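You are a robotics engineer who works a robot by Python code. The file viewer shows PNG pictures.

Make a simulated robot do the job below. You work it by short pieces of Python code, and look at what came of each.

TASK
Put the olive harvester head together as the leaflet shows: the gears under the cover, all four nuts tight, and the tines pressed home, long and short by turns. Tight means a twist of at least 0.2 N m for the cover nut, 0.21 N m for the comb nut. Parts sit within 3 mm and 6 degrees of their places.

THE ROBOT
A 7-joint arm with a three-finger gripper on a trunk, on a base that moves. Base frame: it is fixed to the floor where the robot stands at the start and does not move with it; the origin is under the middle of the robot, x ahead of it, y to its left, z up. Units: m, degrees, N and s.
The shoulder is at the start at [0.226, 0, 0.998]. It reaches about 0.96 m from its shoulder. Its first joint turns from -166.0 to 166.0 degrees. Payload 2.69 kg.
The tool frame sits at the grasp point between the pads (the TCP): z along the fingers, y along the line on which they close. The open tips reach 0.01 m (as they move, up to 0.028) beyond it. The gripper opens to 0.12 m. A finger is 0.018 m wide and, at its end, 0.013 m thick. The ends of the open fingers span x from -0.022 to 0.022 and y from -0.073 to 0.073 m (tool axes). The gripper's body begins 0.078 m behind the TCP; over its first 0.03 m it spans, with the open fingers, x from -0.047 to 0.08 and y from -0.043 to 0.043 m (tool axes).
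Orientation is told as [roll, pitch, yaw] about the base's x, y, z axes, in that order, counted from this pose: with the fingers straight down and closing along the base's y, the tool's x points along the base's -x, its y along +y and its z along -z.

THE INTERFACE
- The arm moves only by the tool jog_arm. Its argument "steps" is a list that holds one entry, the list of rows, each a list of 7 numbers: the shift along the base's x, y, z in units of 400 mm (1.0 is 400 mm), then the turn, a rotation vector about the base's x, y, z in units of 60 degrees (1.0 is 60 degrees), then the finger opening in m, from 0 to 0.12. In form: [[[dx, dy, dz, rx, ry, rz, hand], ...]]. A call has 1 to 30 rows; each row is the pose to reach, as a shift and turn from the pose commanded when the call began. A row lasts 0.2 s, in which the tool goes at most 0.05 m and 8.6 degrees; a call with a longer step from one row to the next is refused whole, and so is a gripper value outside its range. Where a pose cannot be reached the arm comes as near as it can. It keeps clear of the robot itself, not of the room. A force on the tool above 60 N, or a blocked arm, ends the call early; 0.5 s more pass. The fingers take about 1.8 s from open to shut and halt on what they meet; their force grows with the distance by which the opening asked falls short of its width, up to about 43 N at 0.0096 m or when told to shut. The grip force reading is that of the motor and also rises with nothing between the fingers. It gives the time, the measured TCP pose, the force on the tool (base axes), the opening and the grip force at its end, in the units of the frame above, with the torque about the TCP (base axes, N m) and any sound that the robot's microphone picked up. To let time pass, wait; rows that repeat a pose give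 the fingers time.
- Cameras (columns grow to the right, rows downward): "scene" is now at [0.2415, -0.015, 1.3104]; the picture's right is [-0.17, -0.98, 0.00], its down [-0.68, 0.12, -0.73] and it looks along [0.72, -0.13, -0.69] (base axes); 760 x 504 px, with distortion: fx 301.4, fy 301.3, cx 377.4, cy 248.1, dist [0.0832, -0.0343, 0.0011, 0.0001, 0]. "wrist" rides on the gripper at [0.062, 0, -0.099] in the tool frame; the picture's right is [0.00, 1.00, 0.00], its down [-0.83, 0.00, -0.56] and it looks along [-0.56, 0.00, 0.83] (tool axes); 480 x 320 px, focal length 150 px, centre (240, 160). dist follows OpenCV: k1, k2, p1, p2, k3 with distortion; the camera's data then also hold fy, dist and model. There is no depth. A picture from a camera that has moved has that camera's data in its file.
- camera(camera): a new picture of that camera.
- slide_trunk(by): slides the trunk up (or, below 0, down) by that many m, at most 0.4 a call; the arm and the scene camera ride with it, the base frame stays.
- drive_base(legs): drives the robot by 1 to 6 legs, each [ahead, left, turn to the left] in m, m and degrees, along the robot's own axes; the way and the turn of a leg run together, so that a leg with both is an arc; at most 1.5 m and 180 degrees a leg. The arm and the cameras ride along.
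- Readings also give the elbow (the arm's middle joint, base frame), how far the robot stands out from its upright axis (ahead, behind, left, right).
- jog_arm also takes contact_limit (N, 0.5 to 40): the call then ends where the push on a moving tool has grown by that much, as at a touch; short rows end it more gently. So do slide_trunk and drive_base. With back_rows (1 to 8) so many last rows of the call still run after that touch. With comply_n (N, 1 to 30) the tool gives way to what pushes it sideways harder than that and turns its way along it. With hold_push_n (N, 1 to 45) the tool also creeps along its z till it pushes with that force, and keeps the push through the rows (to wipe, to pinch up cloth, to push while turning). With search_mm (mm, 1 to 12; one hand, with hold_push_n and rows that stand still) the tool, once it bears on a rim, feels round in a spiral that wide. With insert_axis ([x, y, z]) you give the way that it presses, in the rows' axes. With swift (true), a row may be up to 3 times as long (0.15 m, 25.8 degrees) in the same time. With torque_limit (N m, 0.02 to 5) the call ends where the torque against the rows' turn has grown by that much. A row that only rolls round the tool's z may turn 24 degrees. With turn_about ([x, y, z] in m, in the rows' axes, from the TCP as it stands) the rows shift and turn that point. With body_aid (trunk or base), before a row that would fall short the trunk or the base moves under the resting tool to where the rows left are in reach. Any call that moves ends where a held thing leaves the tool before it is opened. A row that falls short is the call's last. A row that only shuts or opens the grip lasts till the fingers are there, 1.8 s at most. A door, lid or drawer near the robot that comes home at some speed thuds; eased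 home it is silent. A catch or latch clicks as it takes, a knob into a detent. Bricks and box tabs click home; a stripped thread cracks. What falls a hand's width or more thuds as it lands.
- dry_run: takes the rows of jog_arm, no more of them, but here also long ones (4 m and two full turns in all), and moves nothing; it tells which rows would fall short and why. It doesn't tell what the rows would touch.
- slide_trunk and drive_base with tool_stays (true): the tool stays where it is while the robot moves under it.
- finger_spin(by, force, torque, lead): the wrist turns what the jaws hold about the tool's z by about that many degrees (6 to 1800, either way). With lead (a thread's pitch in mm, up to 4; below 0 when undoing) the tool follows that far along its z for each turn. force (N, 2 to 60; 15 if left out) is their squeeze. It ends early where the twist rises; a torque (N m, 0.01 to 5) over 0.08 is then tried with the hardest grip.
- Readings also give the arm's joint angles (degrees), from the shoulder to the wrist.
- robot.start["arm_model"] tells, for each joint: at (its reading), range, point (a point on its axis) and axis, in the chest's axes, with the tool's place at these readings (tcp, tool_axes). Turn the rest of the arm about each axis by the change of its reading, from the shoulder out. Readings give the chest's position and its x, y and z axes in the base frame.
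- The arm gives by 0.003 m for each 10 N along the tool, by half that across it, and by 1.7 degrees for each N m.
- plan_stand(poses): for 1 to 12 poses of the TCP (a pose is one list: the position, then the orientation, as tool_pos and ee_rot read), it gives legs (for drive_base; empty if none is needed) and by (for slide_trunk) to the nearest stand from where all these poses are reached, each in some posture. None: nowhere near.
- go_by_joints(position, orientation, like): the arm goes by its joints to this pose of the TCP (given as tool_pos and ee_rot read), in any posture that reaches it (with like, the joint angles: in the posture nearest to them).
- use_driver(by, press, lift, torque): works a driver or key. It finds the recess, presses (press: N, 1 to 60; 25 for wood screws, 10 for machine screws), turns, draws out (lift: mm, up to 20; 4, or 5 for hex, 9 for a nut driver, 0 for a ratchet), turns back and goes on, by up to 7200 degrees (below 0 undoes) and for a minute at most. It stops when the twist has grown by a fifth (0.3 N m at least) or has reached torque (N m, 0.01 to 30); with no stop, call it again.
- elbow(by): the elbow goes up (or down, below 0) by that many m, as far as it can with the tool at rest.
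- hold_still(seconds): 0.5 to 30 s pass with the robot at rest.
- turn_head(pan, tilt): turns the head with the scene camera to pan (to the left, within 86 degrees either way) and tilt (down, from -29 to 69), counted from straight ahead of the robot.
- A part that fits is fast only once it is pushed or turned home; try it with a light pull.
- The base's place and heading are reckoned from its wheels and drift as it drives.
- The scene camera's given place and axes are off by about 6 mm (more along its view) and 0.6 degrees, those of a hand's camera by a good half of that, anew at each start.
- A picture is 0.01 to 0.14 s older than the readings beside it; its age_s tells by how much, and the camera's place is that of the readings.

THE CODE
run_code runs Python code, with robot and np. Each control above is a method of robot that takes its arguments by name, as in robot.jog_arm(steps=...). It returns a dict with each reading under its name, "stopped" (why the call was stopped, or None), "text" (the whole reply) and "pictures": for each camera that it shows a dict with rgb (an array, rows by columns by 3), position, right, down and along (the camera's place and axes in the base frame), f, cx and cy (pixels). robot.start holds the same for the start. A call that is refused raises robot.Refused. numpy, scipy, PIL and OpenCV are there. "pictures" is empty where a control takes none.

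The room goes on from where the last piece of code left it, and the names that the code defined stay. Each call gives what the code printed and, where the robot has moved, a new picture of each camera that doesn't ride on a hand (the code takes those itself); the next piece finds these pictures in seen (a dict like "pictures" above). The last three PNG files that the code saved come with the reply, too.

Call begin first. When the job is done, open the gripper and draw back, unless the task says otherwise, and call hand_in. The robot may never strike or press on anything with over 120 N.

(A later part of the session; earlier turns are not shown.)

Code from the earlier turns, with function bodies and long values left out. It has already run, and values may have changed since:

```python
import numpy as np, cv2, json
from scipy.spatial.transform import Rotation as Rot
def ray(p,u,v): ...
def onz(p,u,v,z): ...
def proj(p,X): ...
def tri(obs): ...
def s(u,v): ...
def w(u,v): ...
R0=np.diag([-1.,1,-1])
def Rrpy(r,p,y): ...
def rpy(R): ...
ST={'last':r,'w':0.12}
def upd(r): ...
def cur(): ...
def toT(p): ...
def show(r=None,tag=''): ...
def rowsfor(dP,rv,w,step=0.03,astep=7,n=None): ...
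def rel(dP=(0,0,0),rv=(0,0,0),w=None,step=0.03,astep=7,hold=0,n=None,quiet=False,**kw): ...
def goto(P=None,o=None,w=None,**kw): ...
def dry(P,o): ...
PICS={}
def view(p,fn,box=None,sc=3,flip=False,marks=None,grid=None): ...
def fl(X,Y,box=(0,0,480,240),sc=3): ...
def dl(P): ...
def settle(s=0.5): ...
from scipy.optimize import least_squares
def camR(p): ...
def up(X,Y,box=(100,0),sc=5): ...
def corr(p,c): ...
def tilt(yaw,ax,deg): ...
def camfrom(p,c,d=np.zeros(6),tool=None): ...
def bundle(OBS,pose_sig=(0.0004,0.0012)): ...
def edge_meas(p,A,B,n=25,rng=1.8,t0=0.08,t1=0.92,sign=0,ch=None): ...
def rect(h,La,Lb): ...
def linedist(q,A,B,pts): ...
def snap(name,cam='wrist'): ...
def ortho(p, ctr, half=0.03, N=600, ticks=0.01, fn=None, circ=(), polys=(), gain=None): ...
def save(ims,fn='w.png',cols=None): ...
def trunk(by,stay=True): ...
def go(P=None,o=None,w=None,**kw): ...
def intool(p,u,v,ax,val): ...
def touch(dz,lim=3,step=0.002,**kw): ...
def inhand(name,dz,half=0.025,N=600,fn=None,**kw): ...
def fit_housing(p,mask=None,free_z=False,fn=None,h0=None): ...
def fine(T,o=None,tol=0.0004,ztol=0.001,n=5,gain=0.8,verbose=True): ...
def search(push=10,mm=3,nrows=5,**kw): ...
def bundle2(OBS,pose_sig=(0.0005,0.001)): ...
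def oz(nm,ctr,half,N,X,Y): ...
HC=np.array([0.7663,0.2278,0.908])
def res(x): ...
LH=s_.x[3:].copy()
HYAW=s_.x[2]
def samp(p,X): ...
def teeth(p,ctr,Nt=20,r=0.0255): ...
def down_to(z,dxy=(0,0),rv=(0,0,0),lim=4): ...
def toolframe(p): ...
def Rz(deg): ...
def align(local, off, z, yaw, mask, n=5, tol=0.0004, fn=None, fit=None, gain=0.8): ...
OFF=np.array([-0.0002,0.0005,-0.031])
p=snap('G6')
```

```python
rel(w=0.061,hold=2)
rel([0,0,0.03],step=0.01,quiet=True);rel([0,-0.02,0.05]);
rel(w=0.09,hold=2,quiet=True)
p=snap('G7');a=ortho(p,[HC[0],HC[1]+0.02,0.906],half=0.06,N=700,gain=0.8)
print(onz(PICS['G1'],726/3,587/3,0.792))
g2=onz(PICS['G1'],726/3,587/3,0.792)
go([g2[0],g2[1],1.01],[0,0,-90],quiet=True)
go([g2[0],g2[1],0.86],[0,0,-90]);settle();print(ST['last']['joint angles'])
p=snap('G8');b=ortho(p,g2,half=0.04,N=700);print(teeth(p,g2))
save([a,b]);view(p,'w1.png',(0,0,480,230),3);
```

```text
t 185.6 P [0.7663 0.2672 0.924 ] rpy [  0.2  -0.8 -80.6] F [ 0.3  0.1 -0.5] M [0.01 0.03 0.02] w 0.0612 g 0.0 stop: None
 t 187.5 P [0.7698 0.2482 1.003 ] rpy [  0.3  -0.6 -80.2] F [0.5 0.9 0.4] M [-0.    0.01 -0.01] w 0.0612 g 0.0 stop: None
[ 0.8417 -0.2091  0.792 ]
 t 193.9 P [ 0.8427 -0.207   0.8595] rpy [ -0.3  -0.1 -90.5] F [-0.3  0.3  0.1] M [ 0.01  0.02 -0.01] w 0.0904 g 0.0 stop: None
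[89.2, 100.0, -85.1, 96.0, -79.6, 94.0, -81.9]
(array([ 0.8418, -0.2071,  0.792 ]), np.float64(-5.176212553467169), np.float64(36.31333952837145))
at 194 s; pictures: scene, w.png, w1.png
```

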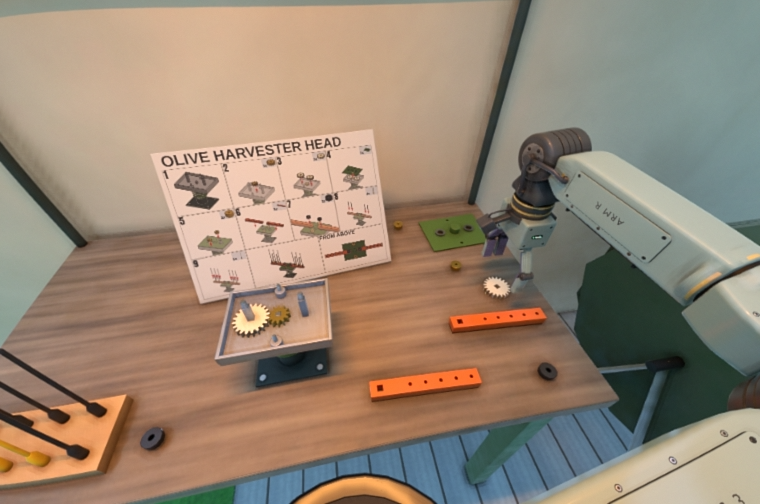

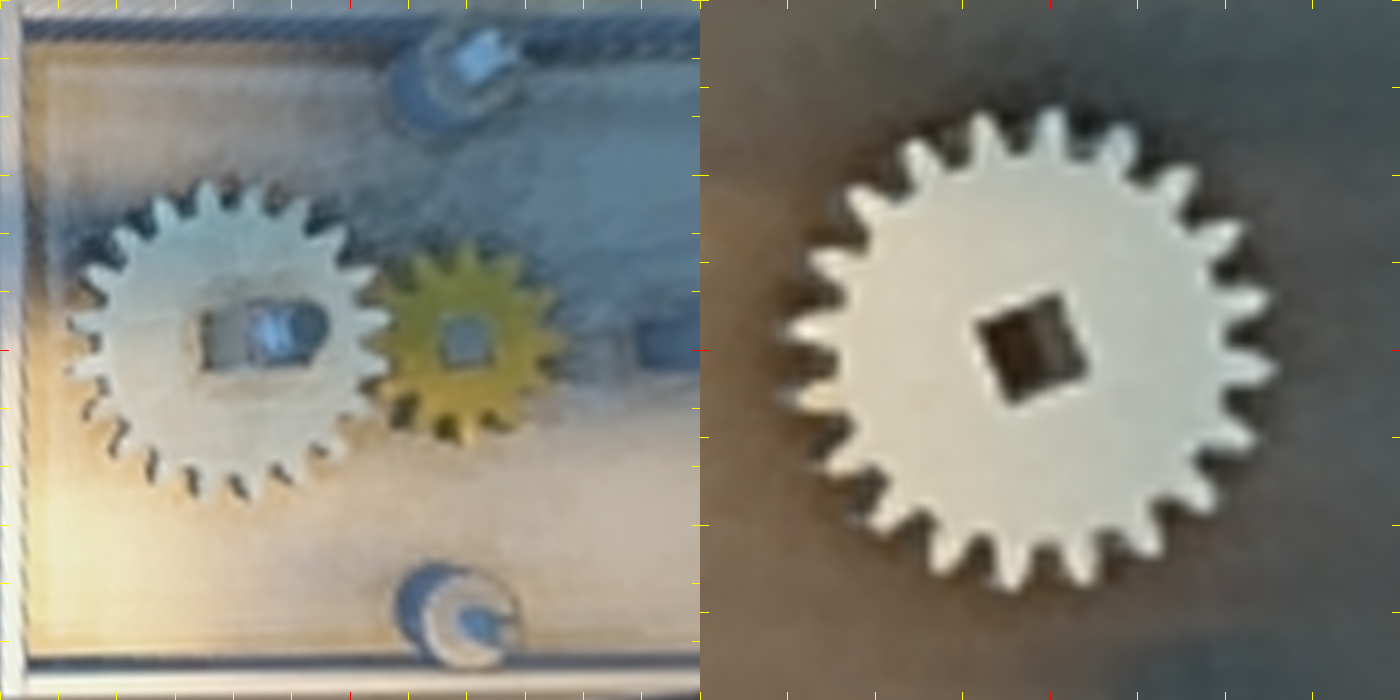

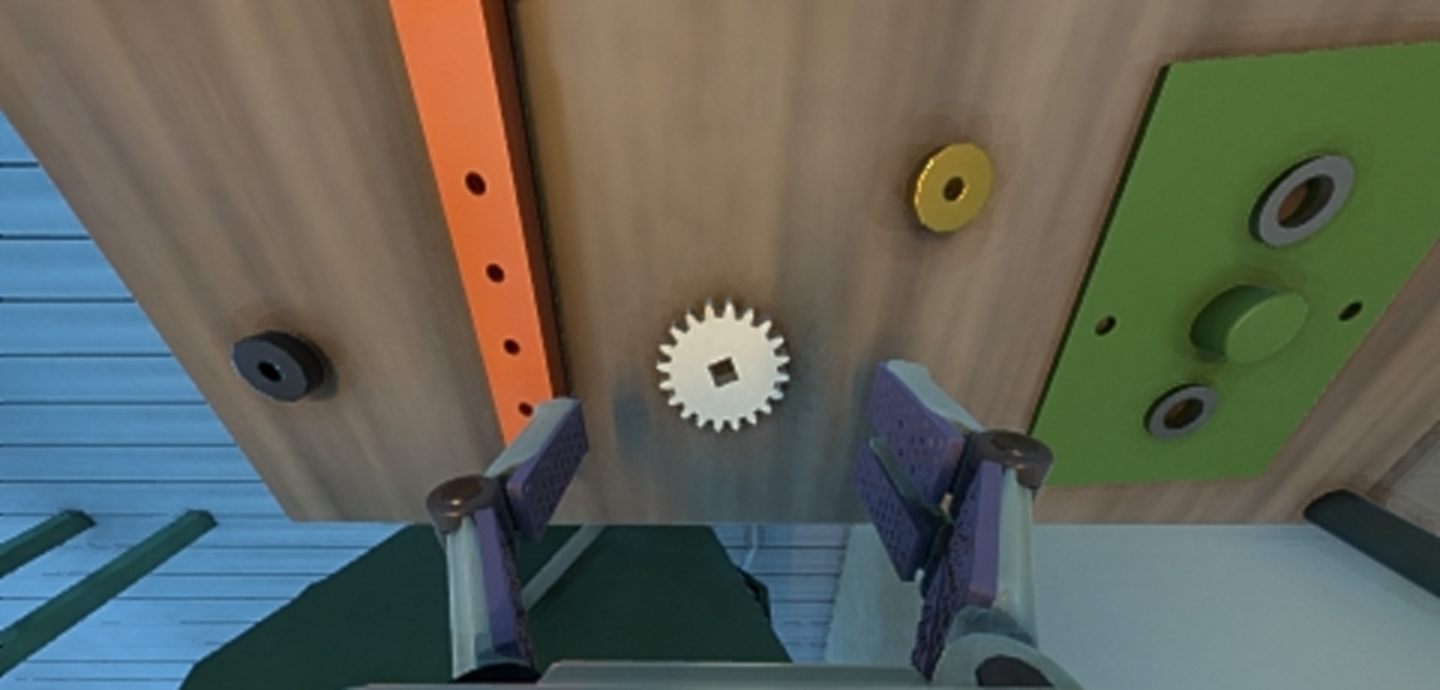

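```python
print(onz(PICS['G8'],567/3,390/3,0.78))
go([0.8418,-0.2071,0.835],[0,0,-77.2],w=0.068);settle()
p=snap('G9');P,R=p['tool'];c_,ph,_=teeth(p,[0.8418,-0.2071,0.792]);print(c_,ph,rpy(R))
rv=np.degrees(Rot.from_matrix(Rrpy(0,0,ph-72)@R.T).as_rotvec())
rel([c_[0]-P[0],c_[1]-P[1],-0.008],rv,quiet=True)
down_to(0.8105)
p=snap('G10');c_,ph,_=teeth(toolframe(p),[0,0,0.792-cur()[0][2]]);print(c_,ph)
assert np.abs(c_[:2]).max()<0.002
rel(w=0.046,hold=3);zg=cur()[0][2]
rel([0,0,0.012],step=0.004)
DZ=zg-0.792;p=snap('G11');q=toolframe(p);c_,ph,_=teeth(q,[0,0,-DZ]);print(DZ,c_,ph)
ortho(q,[0,0,-DZ],half=0.035,N=700,fn='w.png');
```

```text
[ 0.7713 -0.2207  0.78  ]
 t 195.2 P [ 0.8414 -0.2084  0.8359] rpy [  0.2  -0.4 -76.9] F [ 0.1 -0.8  0. ] M [ 0.    0.02 -0.01] w 0.0684 g 0.0 stop: None
[ 0.8418 -0.2089  0.792 ] -5.101531632730704 [  0.3  -0.3 -77. ]
 t 197.5 P [ 0.844  -0.2087  0.8106] rpy [ -0.1   0.3 -77. ] F [-0.   0.1  1.2] M [-0.02 -0.04  0.  ] w 0.0684 g 0.0 stop: None
[-0.0008 -0.0012 -0.0186] -0.15881861771137892
 t 199.1 P [ 0.844  -0.2083  0.8107] rpy [ -0.1   0.3 -77. ] F [0.5 0.3 0.1] M [ 0.04 -0.01  0.  ] w 0.0531 g 26.0 stop: None
 t 200.1 P [ 0.8444 -0.2065  0.8214] rpy [ -0.1   0.3 -77. ] F [ 0.5 -0.7  0. ] M [ 0.02  0.03 -0.02] w 0.0531 g 25.4 stop: None
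0.01869999999999994 [-0.      0.0004 -0.0187] -0.1460661259159995
at 200 s; pictures: scene, w.png
```

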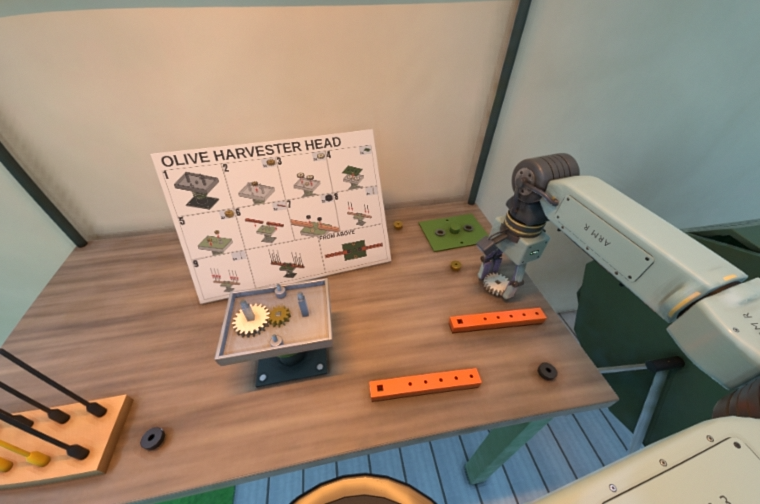

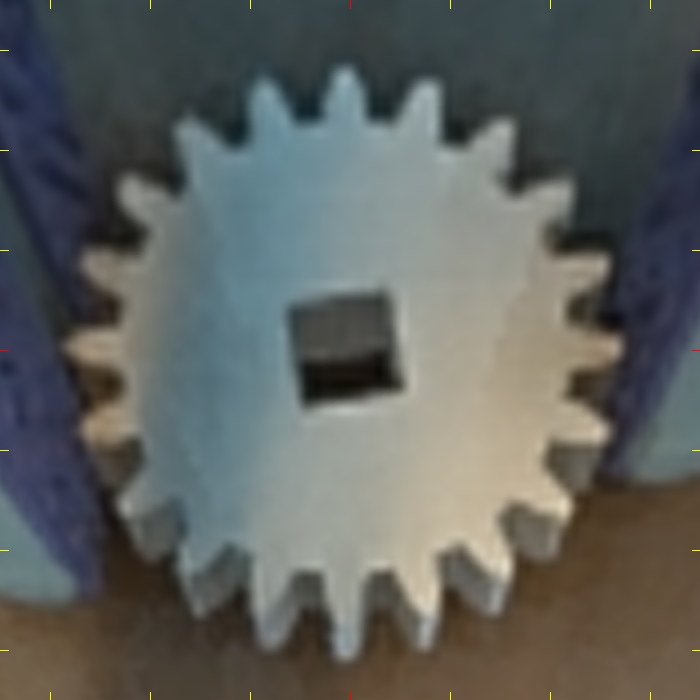

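```python
OFF=np.array([0.0,0.0004,-0.0307])
go([0.84,-0.207,1.01],quiet=True)
go([HC[0],HC[1]-0.04,1.01],[0,0,-98.7],quiet=True)
go([HC[0],HC[1]-0.04,0.987],[0,0,-98.7])
align((0,-0.04),OFF,0.987,-98.7,[(170,108,315,320)],fn='w0.png')
r=rel([0,0,-0.03],step=0.001,contact_limit=3)
p=snap('G12');view(p,'w1.png',(190,90,290,180),9,grid=10);
```

```text
t 205.8 P [0.7657 0.1896 0.9866] rpy [ -0.    0.4 -98.8] F [ 0.1  0.1 -0.3] M [-0.01  0.04  0.  ] w 0.0531 g 26.1 stop: None
housing [0.7667 0.2285 0.908  0.0019] d mm [ 0.4266  0.7267 -0.0036] n [(0, 0, 24), (0, 2, 27), (1, 0, 24), (1, 1, 7), (1, 2, 28)] med 0.18629059372616677
  err [ 0.8 -1.2  0.4] [-0.4  0.1  0.1]
Traceback (most recent call last):
  File "code40", line 6, in <module>
    align((0,-0.04),OFF,0.987,-98.7,[(170,108,315,320)],fn='w0.png')
    ~~~~~^^^^^^^^^^^^^^^^^^^^^^^^^^^^^^^^^^^^^^^^^^^^^^^^^^^^^^^^^^^
  File "code35", line 7, in align
    hh=(fit or fit_housing)(p,mask=mask,fn=fn)
  File "code27", line 19, in fit_housing
    s=least_squares(res,hh,x_scale=0.001,loss='cauchy');hh=s.x
  File "code27", line 18, in res
    return np.r_[np.concatenate([linedist(p,Cs[j][k],Cs[j][(k+1)%4],e) for j,k,e in E])/0.3,(x[2]-HC[2])/(0.002 if free_z else 0.00001)]
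                 ~~~~~~~~~~~~~~^^^^^^^^^^^^^^^^^^^^^^^^^^^^^^^^^^^^^^^^^^^^^^^^^^^^^^^^
ValueError: need at least one array to concatenate
at 206 s; pictures: scene, w0.png
```

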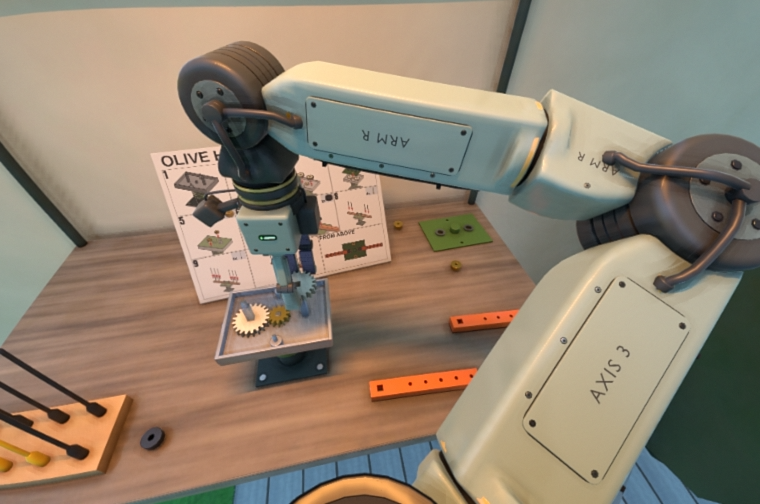

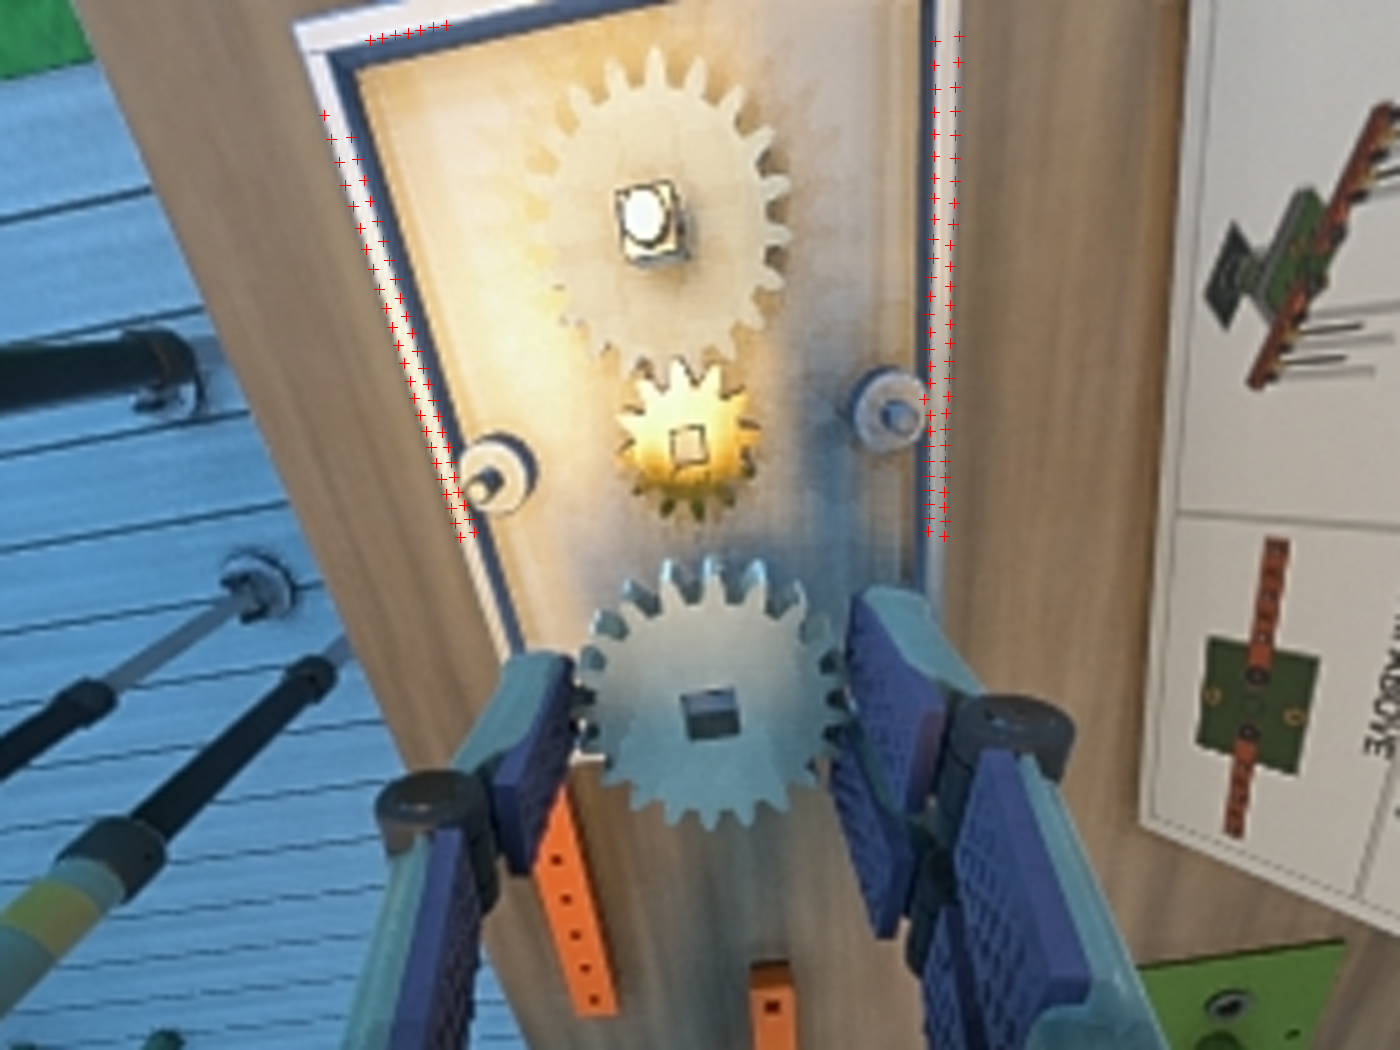

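```python
def fit_housing(p,mask=None,free_z=False,fn=None,h0=None):
    hh=np.r_[HC,HYAW] if h0 is None else h0.copy();hp=hh.copy()
    for it,rng in enumerate([2.0,1.5,1.2]):
        E=[]
        for j,(La,Lb) in enumerate([LH[:2],LH[2:]]):
            Cn=rect(hh,La,Lb)
            for k in range(4):
                e=edge_meas(p,Cn[k],Cn[(k+1)%4],rng=rng,n=40)
                if len(e):
                    ok=e[:,1]<200
                    for (x0,y0,x1,y1) in mask or []:ok&=~((e[:,0]>x0)&(e[:,0]<x1)&(e[:,1]>y0)&(e[:,1]<y1))
                    e=e[ok]
                if len(e)>2:E.append((j,k,e))
        def res(x):
            Cs=[rect(x,*LH[:2]),rect(x,*LH[2:])]
            return np.r_[np.concatenate([linedist(p,Cs[j][k],Cs[j][(k+1)%4],e) for j,k,e in E])/0.3,(x-hp)/[0.001,0.001,0.002 if free_z else 0.00001,0.005]]
        s=least_squares(res,hh,x_scale=0.001,loss='soft_l1');hh=s.x
    if fn:view(p,fn,(100,0,380,210),5,marks=np.vstack([e for j,k,e in E]))
    print('housing d mm',np.round((hh[:3]-HC)*1000,2),'yaw',round(np.degrees(hh[3]),2),[(j,k,len(e)) for j,k,e in E])
    return hh
def fit_gears(p,mask=None,fn=None):
    hh=fit_housing(p,mask)
    c_,ph,_=teeth(p,[HC[0],HC[1],0.906],Nt=12,r=0.0155);print(' pinion d',(c_-HC)*1000,ph)
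    hh[1]=c_[1];return hh
align((0,-0.04),OFF,0.987,-98.7,[(170,108,315,320)],fit=fit_gears)
r=rel([0,0,-0.03],step=0.001,contact_limit=3)
p=snap('G12');view(p,'w1.png',(190,90,290,180),9,grid=10);
```

```text
housing d mm [0.28 0.   0.01] yaw 0.35 [(0, 0, 25), (0, 2, 27), (1, 0, 25), (1, 2, 29)]
 pinion d [ 1.2493  0.8156 -2.    ] 14.255127100282087
  err [-0.3  2.1 -1.8] [ 0.1 -0.1 -0.4]
housing d mm [ 0.53 -0.39 -0.  ] yaw 0.26 [(0, 0, 24), (0, 2, 27), (1, 0, 24), (1, 1, 4), (1, 2, 29)]
 pinion d [-1.4602 -1.1937 -2.    ] -4.4864845900017585
  err [ 0.3 -1.5  0.8] [ 0.1 -0.1  0. ]
housing d mm [0. 0. 0.] yaw 0.36 [(0, 0, 24), (0, 2, 27), (1, 0, 25), (1, 2, 29)]
 pinion d [ 2.0385 -1.3575 -2.    ] 5.832114249219118
  err [-0.6 -0.6  0.3] [-0.  -0.1 -0.1]
housing d mm [-0.03 -0.    0.  ] yaw 0.38 [(0, 0, 24), (0, 2, 27), (1, 0, 25), (1, 2, 28)]
 pinion d [ 2.314  -0.8175 -2.    ] 6.928745816686721
  err [-0.6 -0.1  0.3] [ 0.1 -0.1 -0.1]
housing d mm [ 0.43  0.   -0.  ] yaw 0.31 [(0, 0, 24), (0, 2, 27), (1, 0, 24), (1, 2, 29)]
 pinion d [-1.5992  0.7267 -2.    ] -5.977820798241184
  err [0.5 0.2 0.9] [ 0.1 -0.1 -0.1]
 t 208.3 P [0.766  0.1884 0.9861] rpy [ -0.1  -0.1 -98.6] F [-0.5  0.5 -0.3] M [-0.01 -0.   -0.02] w 0.0531 g 25.7 stop: None
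 t 213.5 P [0.7655 0.1867 0.9642] rpy [ -0.1  -0.1 -98.6] F [1.3 0.5 0.2] M [-0.02 -0.03  0.03] w 0.0531 g 26.2 stop: stopped in row 24: the force on the tool changed by as much as was asked; the commanded pose now lies on the row's line, as far along as the tool got
at 214 s; pictures: scene, w1.png
```

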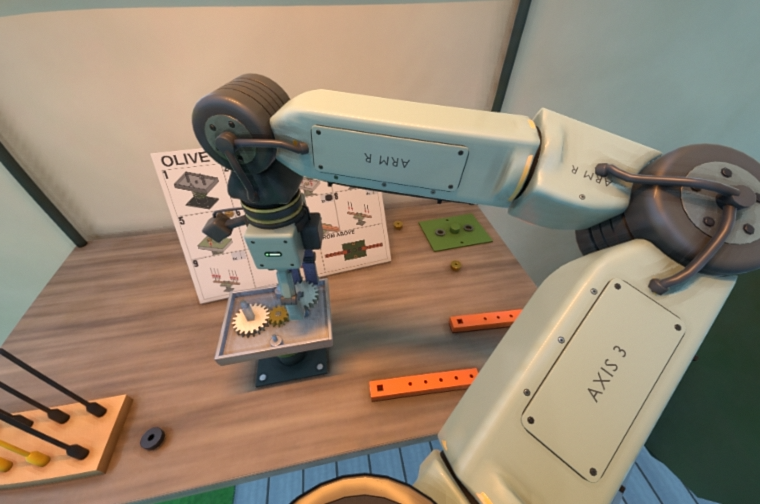

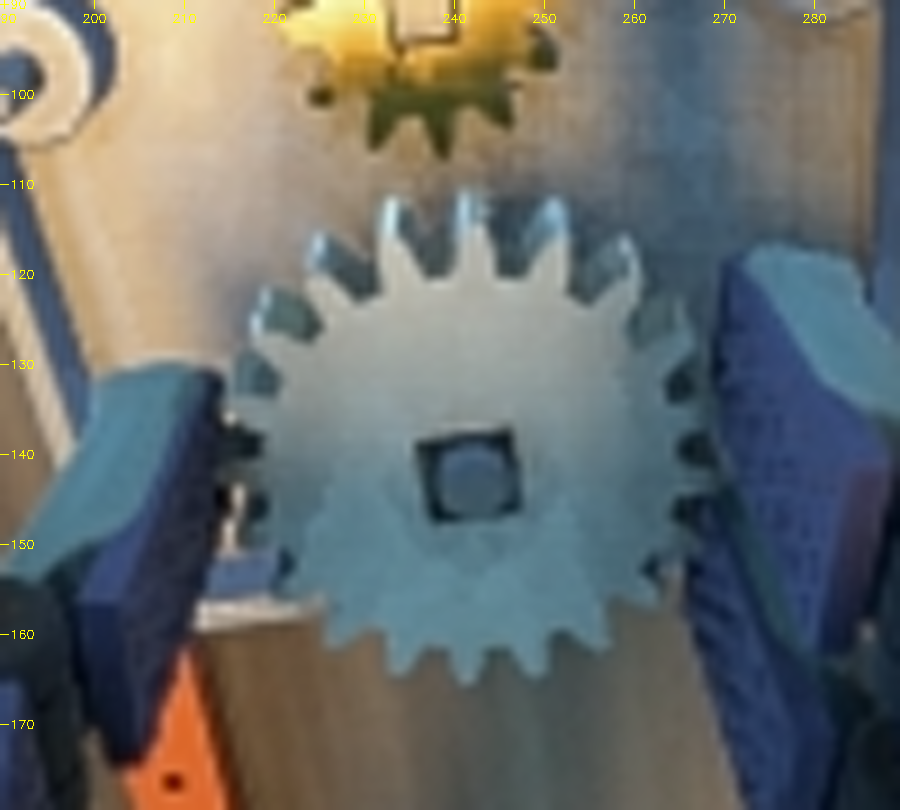

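```python
r=search(8,2)
p=snap('G13');view(p,'w.png',(190,90,290,180),9,grid=10);
```

```text
t 233.6 P [0.766  0.1876 0.9237] rpy [  0.    0.4 -98.1] F [-0.1  3.   7.4] M [-0.03  0.08  0.04] w 0.0531 g 26.0 stop: None
{'mean force': [-0.51, -1.1, 5.86], "joints allow a turn about the tool's z of": [180.0, -170.0], 'the tool went since the first touch': [0.0002, -0.0007, -0.0007]}
at 234 s; pictures: scene, w.png
```

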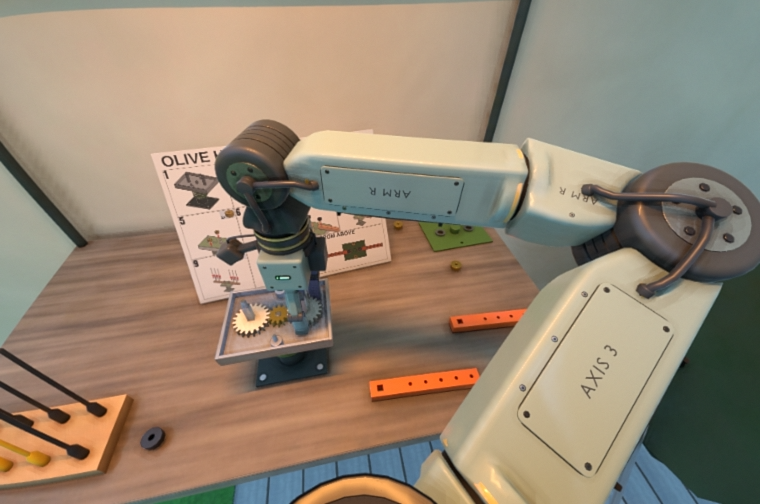

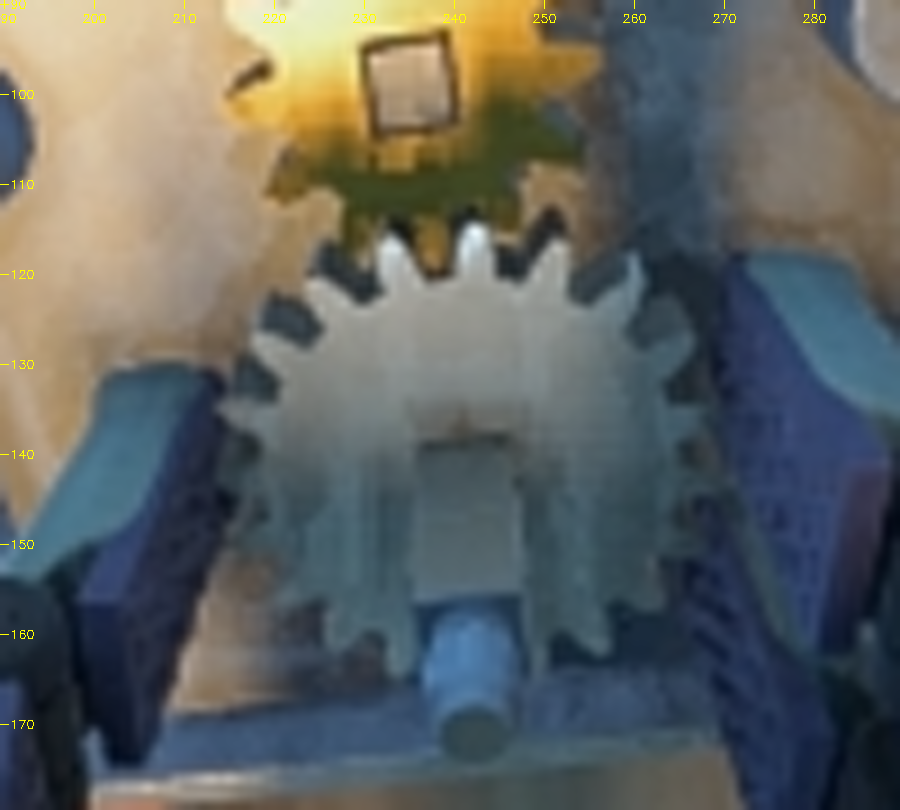

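```python
rel(w=0.061,hold=2)
rel([0,0,0.03],step=0.01,quiet=True);rel([0,0.01,0.05]);
rel(w=0.10,hold=2,quiet=True)
p=snap('G14');ortho(p,[HC[0],HC[1],0.906],half=0.085,N=900,gain=0.9,fn='w.png')
G8=PICS['G8']
print('holes',onz(G8,1105/3-.5,325/3-.5,0.784),onz(G8,1351/3-.5,311/3-.5,0.784),'nut',onz(G8,954/3-.5,188/3-.5,0.794),'bn',onz(G8,269/3-.5,371/3-.5,0.794),'nut2',onz(PICS['G1'],1358/3-.5,310/3-.5,0.794))
for P in ([1.05,-0.2,0.82],[1.05,-0.2,0.9],[1.10,-0.056,0.81],[1.10,-0.056,0.9]):print(P,dry(P,[0,0,-90]))
```

```text
t 235.1 P [0.7659 0.1878 0.9238] rpy [  0.1   0.3 -98.2] F [ 0.6 -0.1 -0.3] M [ 0.01  0.02 -0.03] w 0.0609 g 0.1 stop: None
 t 236.8 P [0.7682 0.1964 1.0007] rpy [  0.    0.4 -98.7] F [ 0.1 -0.8 -0.2] M [ 0.05  0.01 -0.01] w 0.0609 g 0.2 stop: None
holes [ 0.9965 -0.1898  0.784 ] [ 1.0909 -0.1843  0.784 ] nut [ 0.9176 -0.1428  0.794 ] bn [ 0.6542 -0.2058  0.794 ] nut2 [ 1.0895 -0.0439  0.794 ]
[1.05, -0.2, 0.82] every row is in reach
[1.05, -0.2, 0.9] every row is in reach
[1.1, -0.056, 0.81] every row is in reach
[1.1, -0.056, 0.9] every row is in reach
at 238 s; pictures: scene, w.png
```

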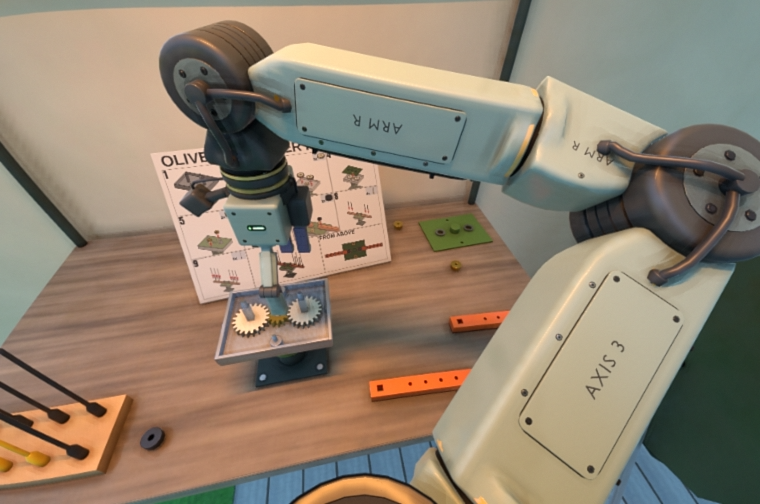

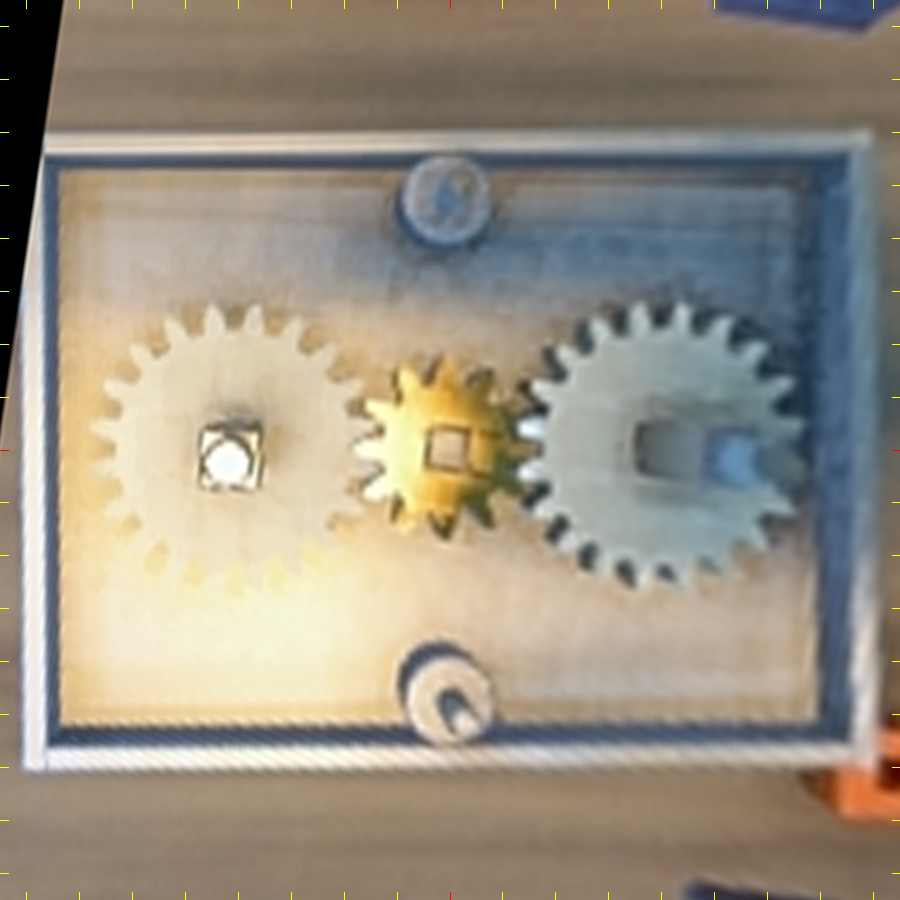

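```python
go([0.85,-0.1,1.0],[0,0,-90],quiet=True)
go([1.03,-0.187,0.90],[0,0,-90],quiet=True)
go([1.044,-0.187,0.87],[0,0,-87]);settle();print(ST['last']['joint angles'],ST['last']['chest position'])
p=snap('C1');a=ortho(p,[1.044,-0.187,0.784],half=0.09,N=720)
view(p,'w1.png',(100,0,380,220),5,grid=20)
go([1.044,-0.187,0.87],[0,0,3]);settle()
p=snap('C2');b=ortho(p,[1.044,-0.187,0.784],half=0.09,N=720)
view(p,'w2.png',(100,0,380,220),5,grid=20)
save([a,b])
```

```text
t 243.7 P [ 1.0436 -0.1876  0.8722] rpy [  0.3   0.  -87. ] F [-0.2  0.1  0.4] M [ 0.02  0.03 -0.02] w 0.1005 g 0.0 stop: None
[52.3, 99.2, -88.8, 47.6, -84.1, 96.7, -97.1] [0.3677, -0.0093, 1.0015]
Traceback (most recent call last):
  File "code44", line 7, in <module>
    go([1.044,-0.187,0.87],[0,0,3]);settle()
    ~~^^^^^^^^^^^^^^^^^^^^^^^^^^^^^
  File "code20", line 6, in go
    if 'every row' not in d:raise RuntimeError(d)
                            ^^^^^^^^^^^^^^^^^^^^^
RuntimeError: would fall short: row 9, 10 (row 9: joint 7 at its end (1 is at the shoulder); short by 0.001 m and 6.0 degrees; another posture of the arm reaches the last pose; with body_aid the robot looks for a place from which the rows are in reach)
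at 244 s; pictures: scene, w1.png
```

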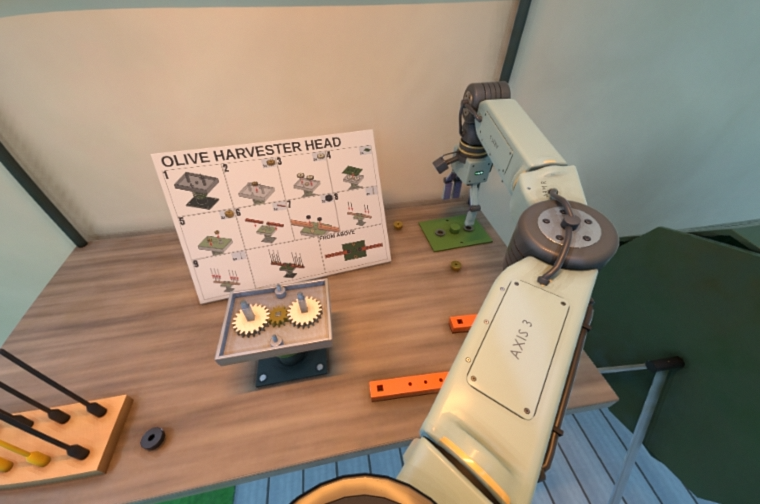

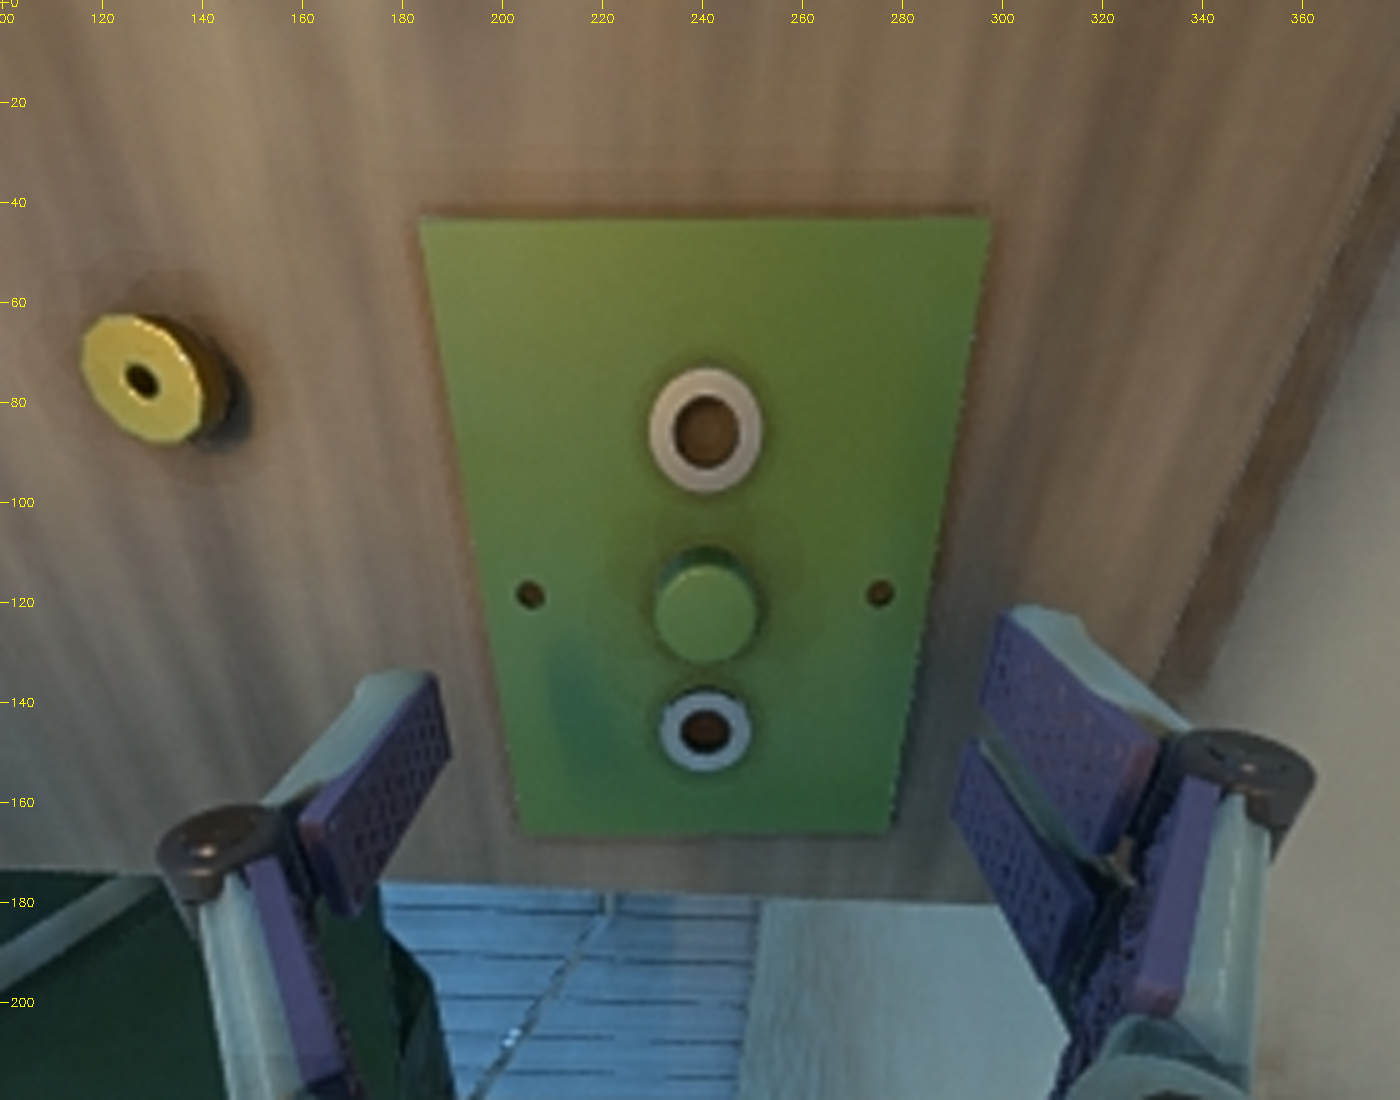

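```python
p=PICS['C1']
for z in (0.783,0.784,0.785):
    h1=onz(p,*up(530,595),z);h2=onz(p,*up(880,593),z);print(z,h1,h2,(h1+h2)/2,np.linalg.norm(h1-h2),np.degrees(np.arctan2(*(h2-h1)[[1,0]])))
    cs=[onz(p,*up(*q),z) for q in [(420,219),(992,217),(891,832),(520,834)]];print(np.mean(cs,0),[round(np.linalg.norm(cs[i]-cs[i-1]),4) for i in range(4)])
print('knob',tri([(p,*up(706,612)),(PICS['G8'],1265/3-.5,325/3-.5)]))
for z in (0.796,0.798,0.8,0.802):print(z,onz(p,*up(706,613),z),np.linalg.norm(onz(p,*up(655,613),z)-onz(p,*up(757,613),z)))
print('bush',tri([(p,*up(706,430)),(PICS['G8'],1304/3-.5,199/3-.5)]),tri([(p,*up(705,732)),(PICS['G8'],1183/3-.5,411/3-.5)]))
print('nut',tri([(p,*up(142,380)),(PICS['G8'],954/3-.5,188/3-.5)]))
ortho(p,[1.044,-0.187,0.784],half=0.09,N=900,fn='w.png');
```

```text
0.783 [ 0.9958 -0.191   0.783 ] [ 1.0912 -0.1849  0.783 ] [ 1.0435 -0.188   0.783 ] 0.09562400069702542 3.6455388729808
[ 1.0437 -0.1881  0.783 ] [np.float64(0.163), np.float64(0.1212), np.float64(0.163), np.float64(0.1242)]
0.784 [ 0.996  -0.1906  0.784 ] [ 1.0909 -0.1846  0.784 ] [ 1.0435 -0.1876  0.784 ] 0.09514825713740782 3.645538872980791
[ 1.0437 -0.1878  0.784 ] [np.float64(0.1622), np.float64(0.1206), np.float64(0.1622), np.float64(0.1236)]
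0.785 [ 0.9962 -0.1903  0.785 ] [ 1.0907 -0.1843  0.785 ] [ 1.0434 -0.1873  0.785 ] 0.09467251357779032 3.6455388729807776
[ 1.0437 -0.1874  0.785 ] [np.float64(0.1614), np.float64(0.12), np.float64(0.1614), np.float64(0.123)]
knob (array([ 1.0435, -0.1863,  0.7991]), [0.7, 0.7])
0.796 [ 1.0436 -0.1885  0.796 ] 0.026452449534133123
0.798 [ 1.0436 -0.1877  0.798 ] 0.026171039065611534
0.8 [ 1.0435 -0.187   0.8   ] 0.025889628597089948
0.802 [ 1.0434 -0.1862  0.802 ] 0.02560821812856836
bush (array([ 1.041 , -0.1465,  0.7877]), [0.2, 0.2]) (array([ 1.0459, -0.227 ,  0.7881]), [0.9, 0.9])
nut (array([ 0.9169, -0.1428,  0.7957]), [0.1, 0.1])
at 244 s; pictures: w.png
```

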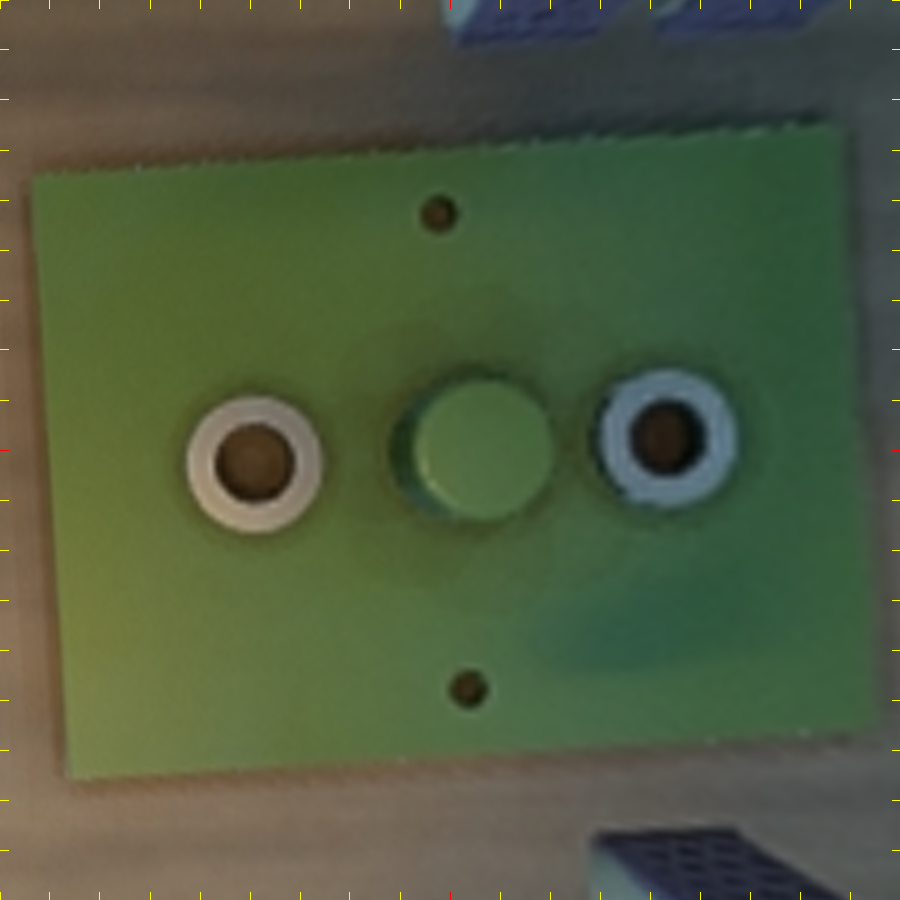

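```python
def blob(p,ctr,r_in,dark=True,N=80,half=None,it=2):
    # centre of a dark (or bright) round spot on the plane z=ctr[2], by its radial edge
    from scipy.optimize import minimize
    th=np.linspace(0,2*np.pi,48,endpoint=False);U=np.stack([np.cos(th),np.sin(th),0*th],1)
    def f(x):
        c=np.array(ctr)+[x[0]/1e3,x[1]/1e3,0]
        a=samp(p,c+U*(r_in-0.0008));b=samp(p,c+U*(r_in+0.0008))
        if dark is None:return -np.mean(np.sqrt(np.linalg.norm(b-a,axis=1)))
        d=(b-a).mean(1)*(1 if dark else -1);return -np.mean(np.sign(d)*np.sqrt(abs(d)))
    best=min([(f((i,j)),i,j) for i in np.arange(-3,3.1,0.75) for j in np.arange(-3,3.1,0.75)])
    x0=np.array(best[1:]);s=minimize(f,x0,method='Nelder-Mead',options=dict(initial_simplex=x0+[[0,0],[.4,0],[0,.4]],xatol=0.01))
    return np.array(ctr)+np.r_[s.x/1e3,0]
go([1.0435,-0.187,0.838],[0,0,-86.35],w=0.045);settle()
p=snap('C3');P,R=p['tool']
h1=blob(p,[0.996,-0.190,0.784],0.0037);h2=blob(p,[1.091,-0.184,0.784],0.0037);b1=blob(p,[1.041,-0.147,0.787],0.008)
print(h1,h2,b1,(h1+h2)/2,np.linalg.norm(h1-h2),np.degrees(np.arctan2(*(h2-h1)[[1,0]])),P,rpy(R))
ortho(p,[1.0435,-0.187,0.784],half=0.07,N=900,fn='w.png',circ=[(h1,0.0037),(h2,0.0037),(b1,0.008)]);
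```

```text
t 245.1 P [ 1.0456 -0.186   0.8368] rpy [  0.   -0.1 -86.3] F [ 0.4  1.  -0.2] M [ 0.02 -0.01  0.02] w 0.0529 g 1.6 stop: None
[ 0.9975 -0.1909  0.784 ] [ 1.0898 -0.1826  0.784 ] [ 1.0427 -0.1477  0.787 ] [ 1.0437 -0.1868  0.784 ] 0.09270575124710674 5.143829508329368 [ 1.0456 -0.1861  0.8369] [  0.1  -0.1 -86.3]
at 246 s; pictures: scene, w.png
```

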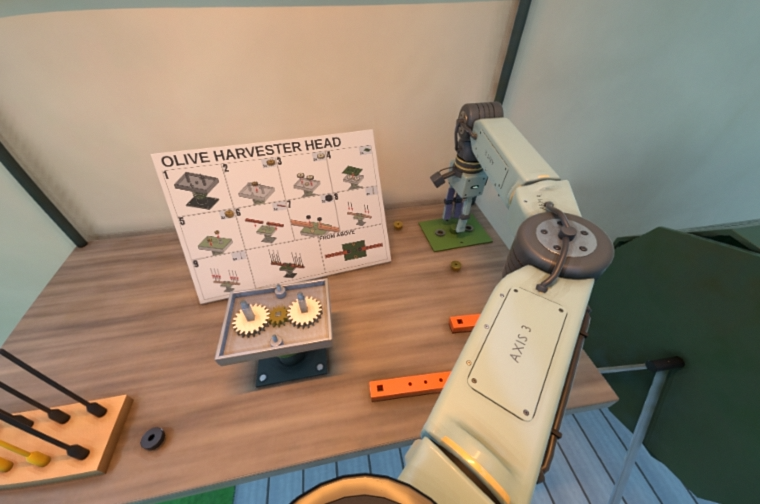

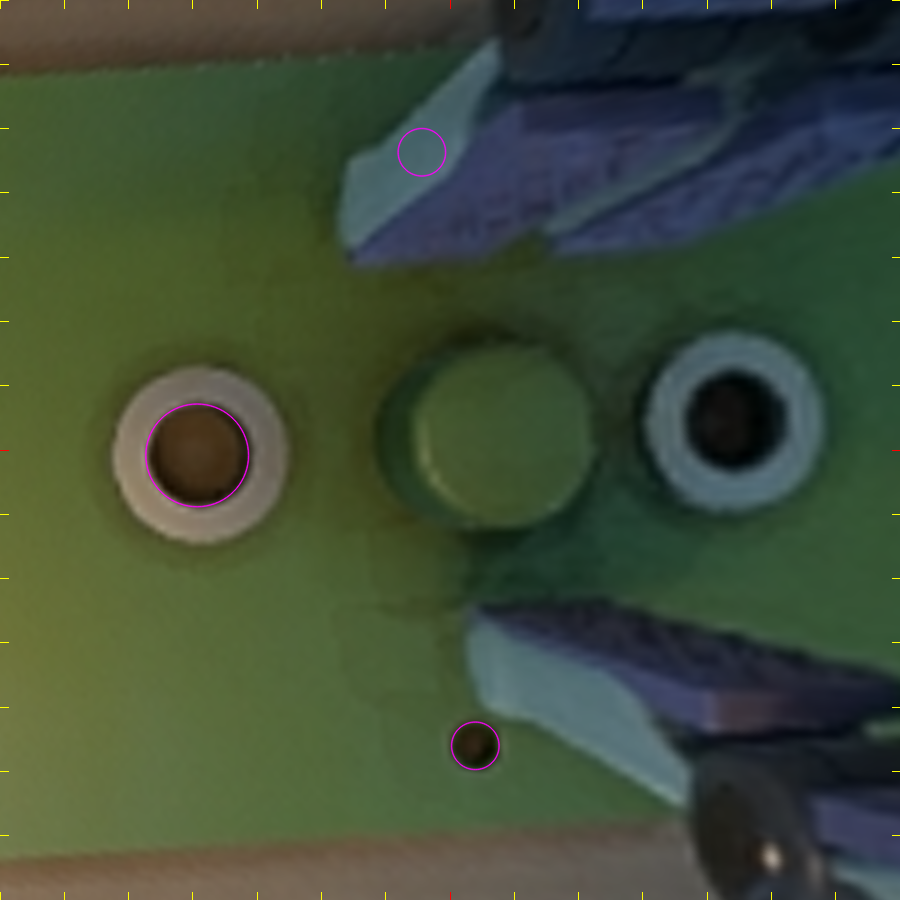

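```python
def cover_pose(p,c0,yaw0,z):
    d=Rz(yaw0)@[0,0.04,0];c0=np.array([c0[0],c0[1],z])
    bs=[(blob(p,c0+s*d,0.0079)+blob(p,c0+s*d,0.0135,dark=None))/2 for s in (1,-1)]
    v=bs[0]-bs[1];return (bs[0]+bs[1])/2,np.degrees(np.arctan2(-v[0],v[1])),np.linalg.norm(v),bs
settle();p=snap('C4');P,R=p['tool']
c_,yw,L_,bs=cover_pose(p,[1.045,-0.187],3.65,0.788);print(c_,yw,L_,P,rpy(R))
rel([c_[0]-P[0],c_[1]-P[1],-0.005],[0,0,yw-90-rpy(R)[2]],quiet=True)
down_to(0.8145)
p=snap('C5');q=toolframe(p);print(cover_pose(q,[0,0],90,0.788-cur()[0][2]))
view(p,'w.png',(140,20,340,200),5,grid=20);
```

```text
[ 1.0452 -0.1881  0.788 ] 3.5997749070275233 0.08130189221177028 [ 1.0457 -0.1862  0.837 ] [  0.1  -0.1 -86.3]
 t 247.9 P [ 1.043  -0.1892  0.8128] rpy [  0.   -0.1 -86.3] F [-0.2 -0.5 -0.1] M [-0.01 -0.05 -0.01] w 0.0448 g 0.1 stop: None
(array([-0.0023,  0.0007, -0.0248]), np.float64(89.82256384514949), np.float64(0.08082910917633117), [array([-0.0427,  0.0008, -0.0248]), array([ 0.0381,  0.0006, -0.0248])])
at 248 s; pictures: scene, w.png
```

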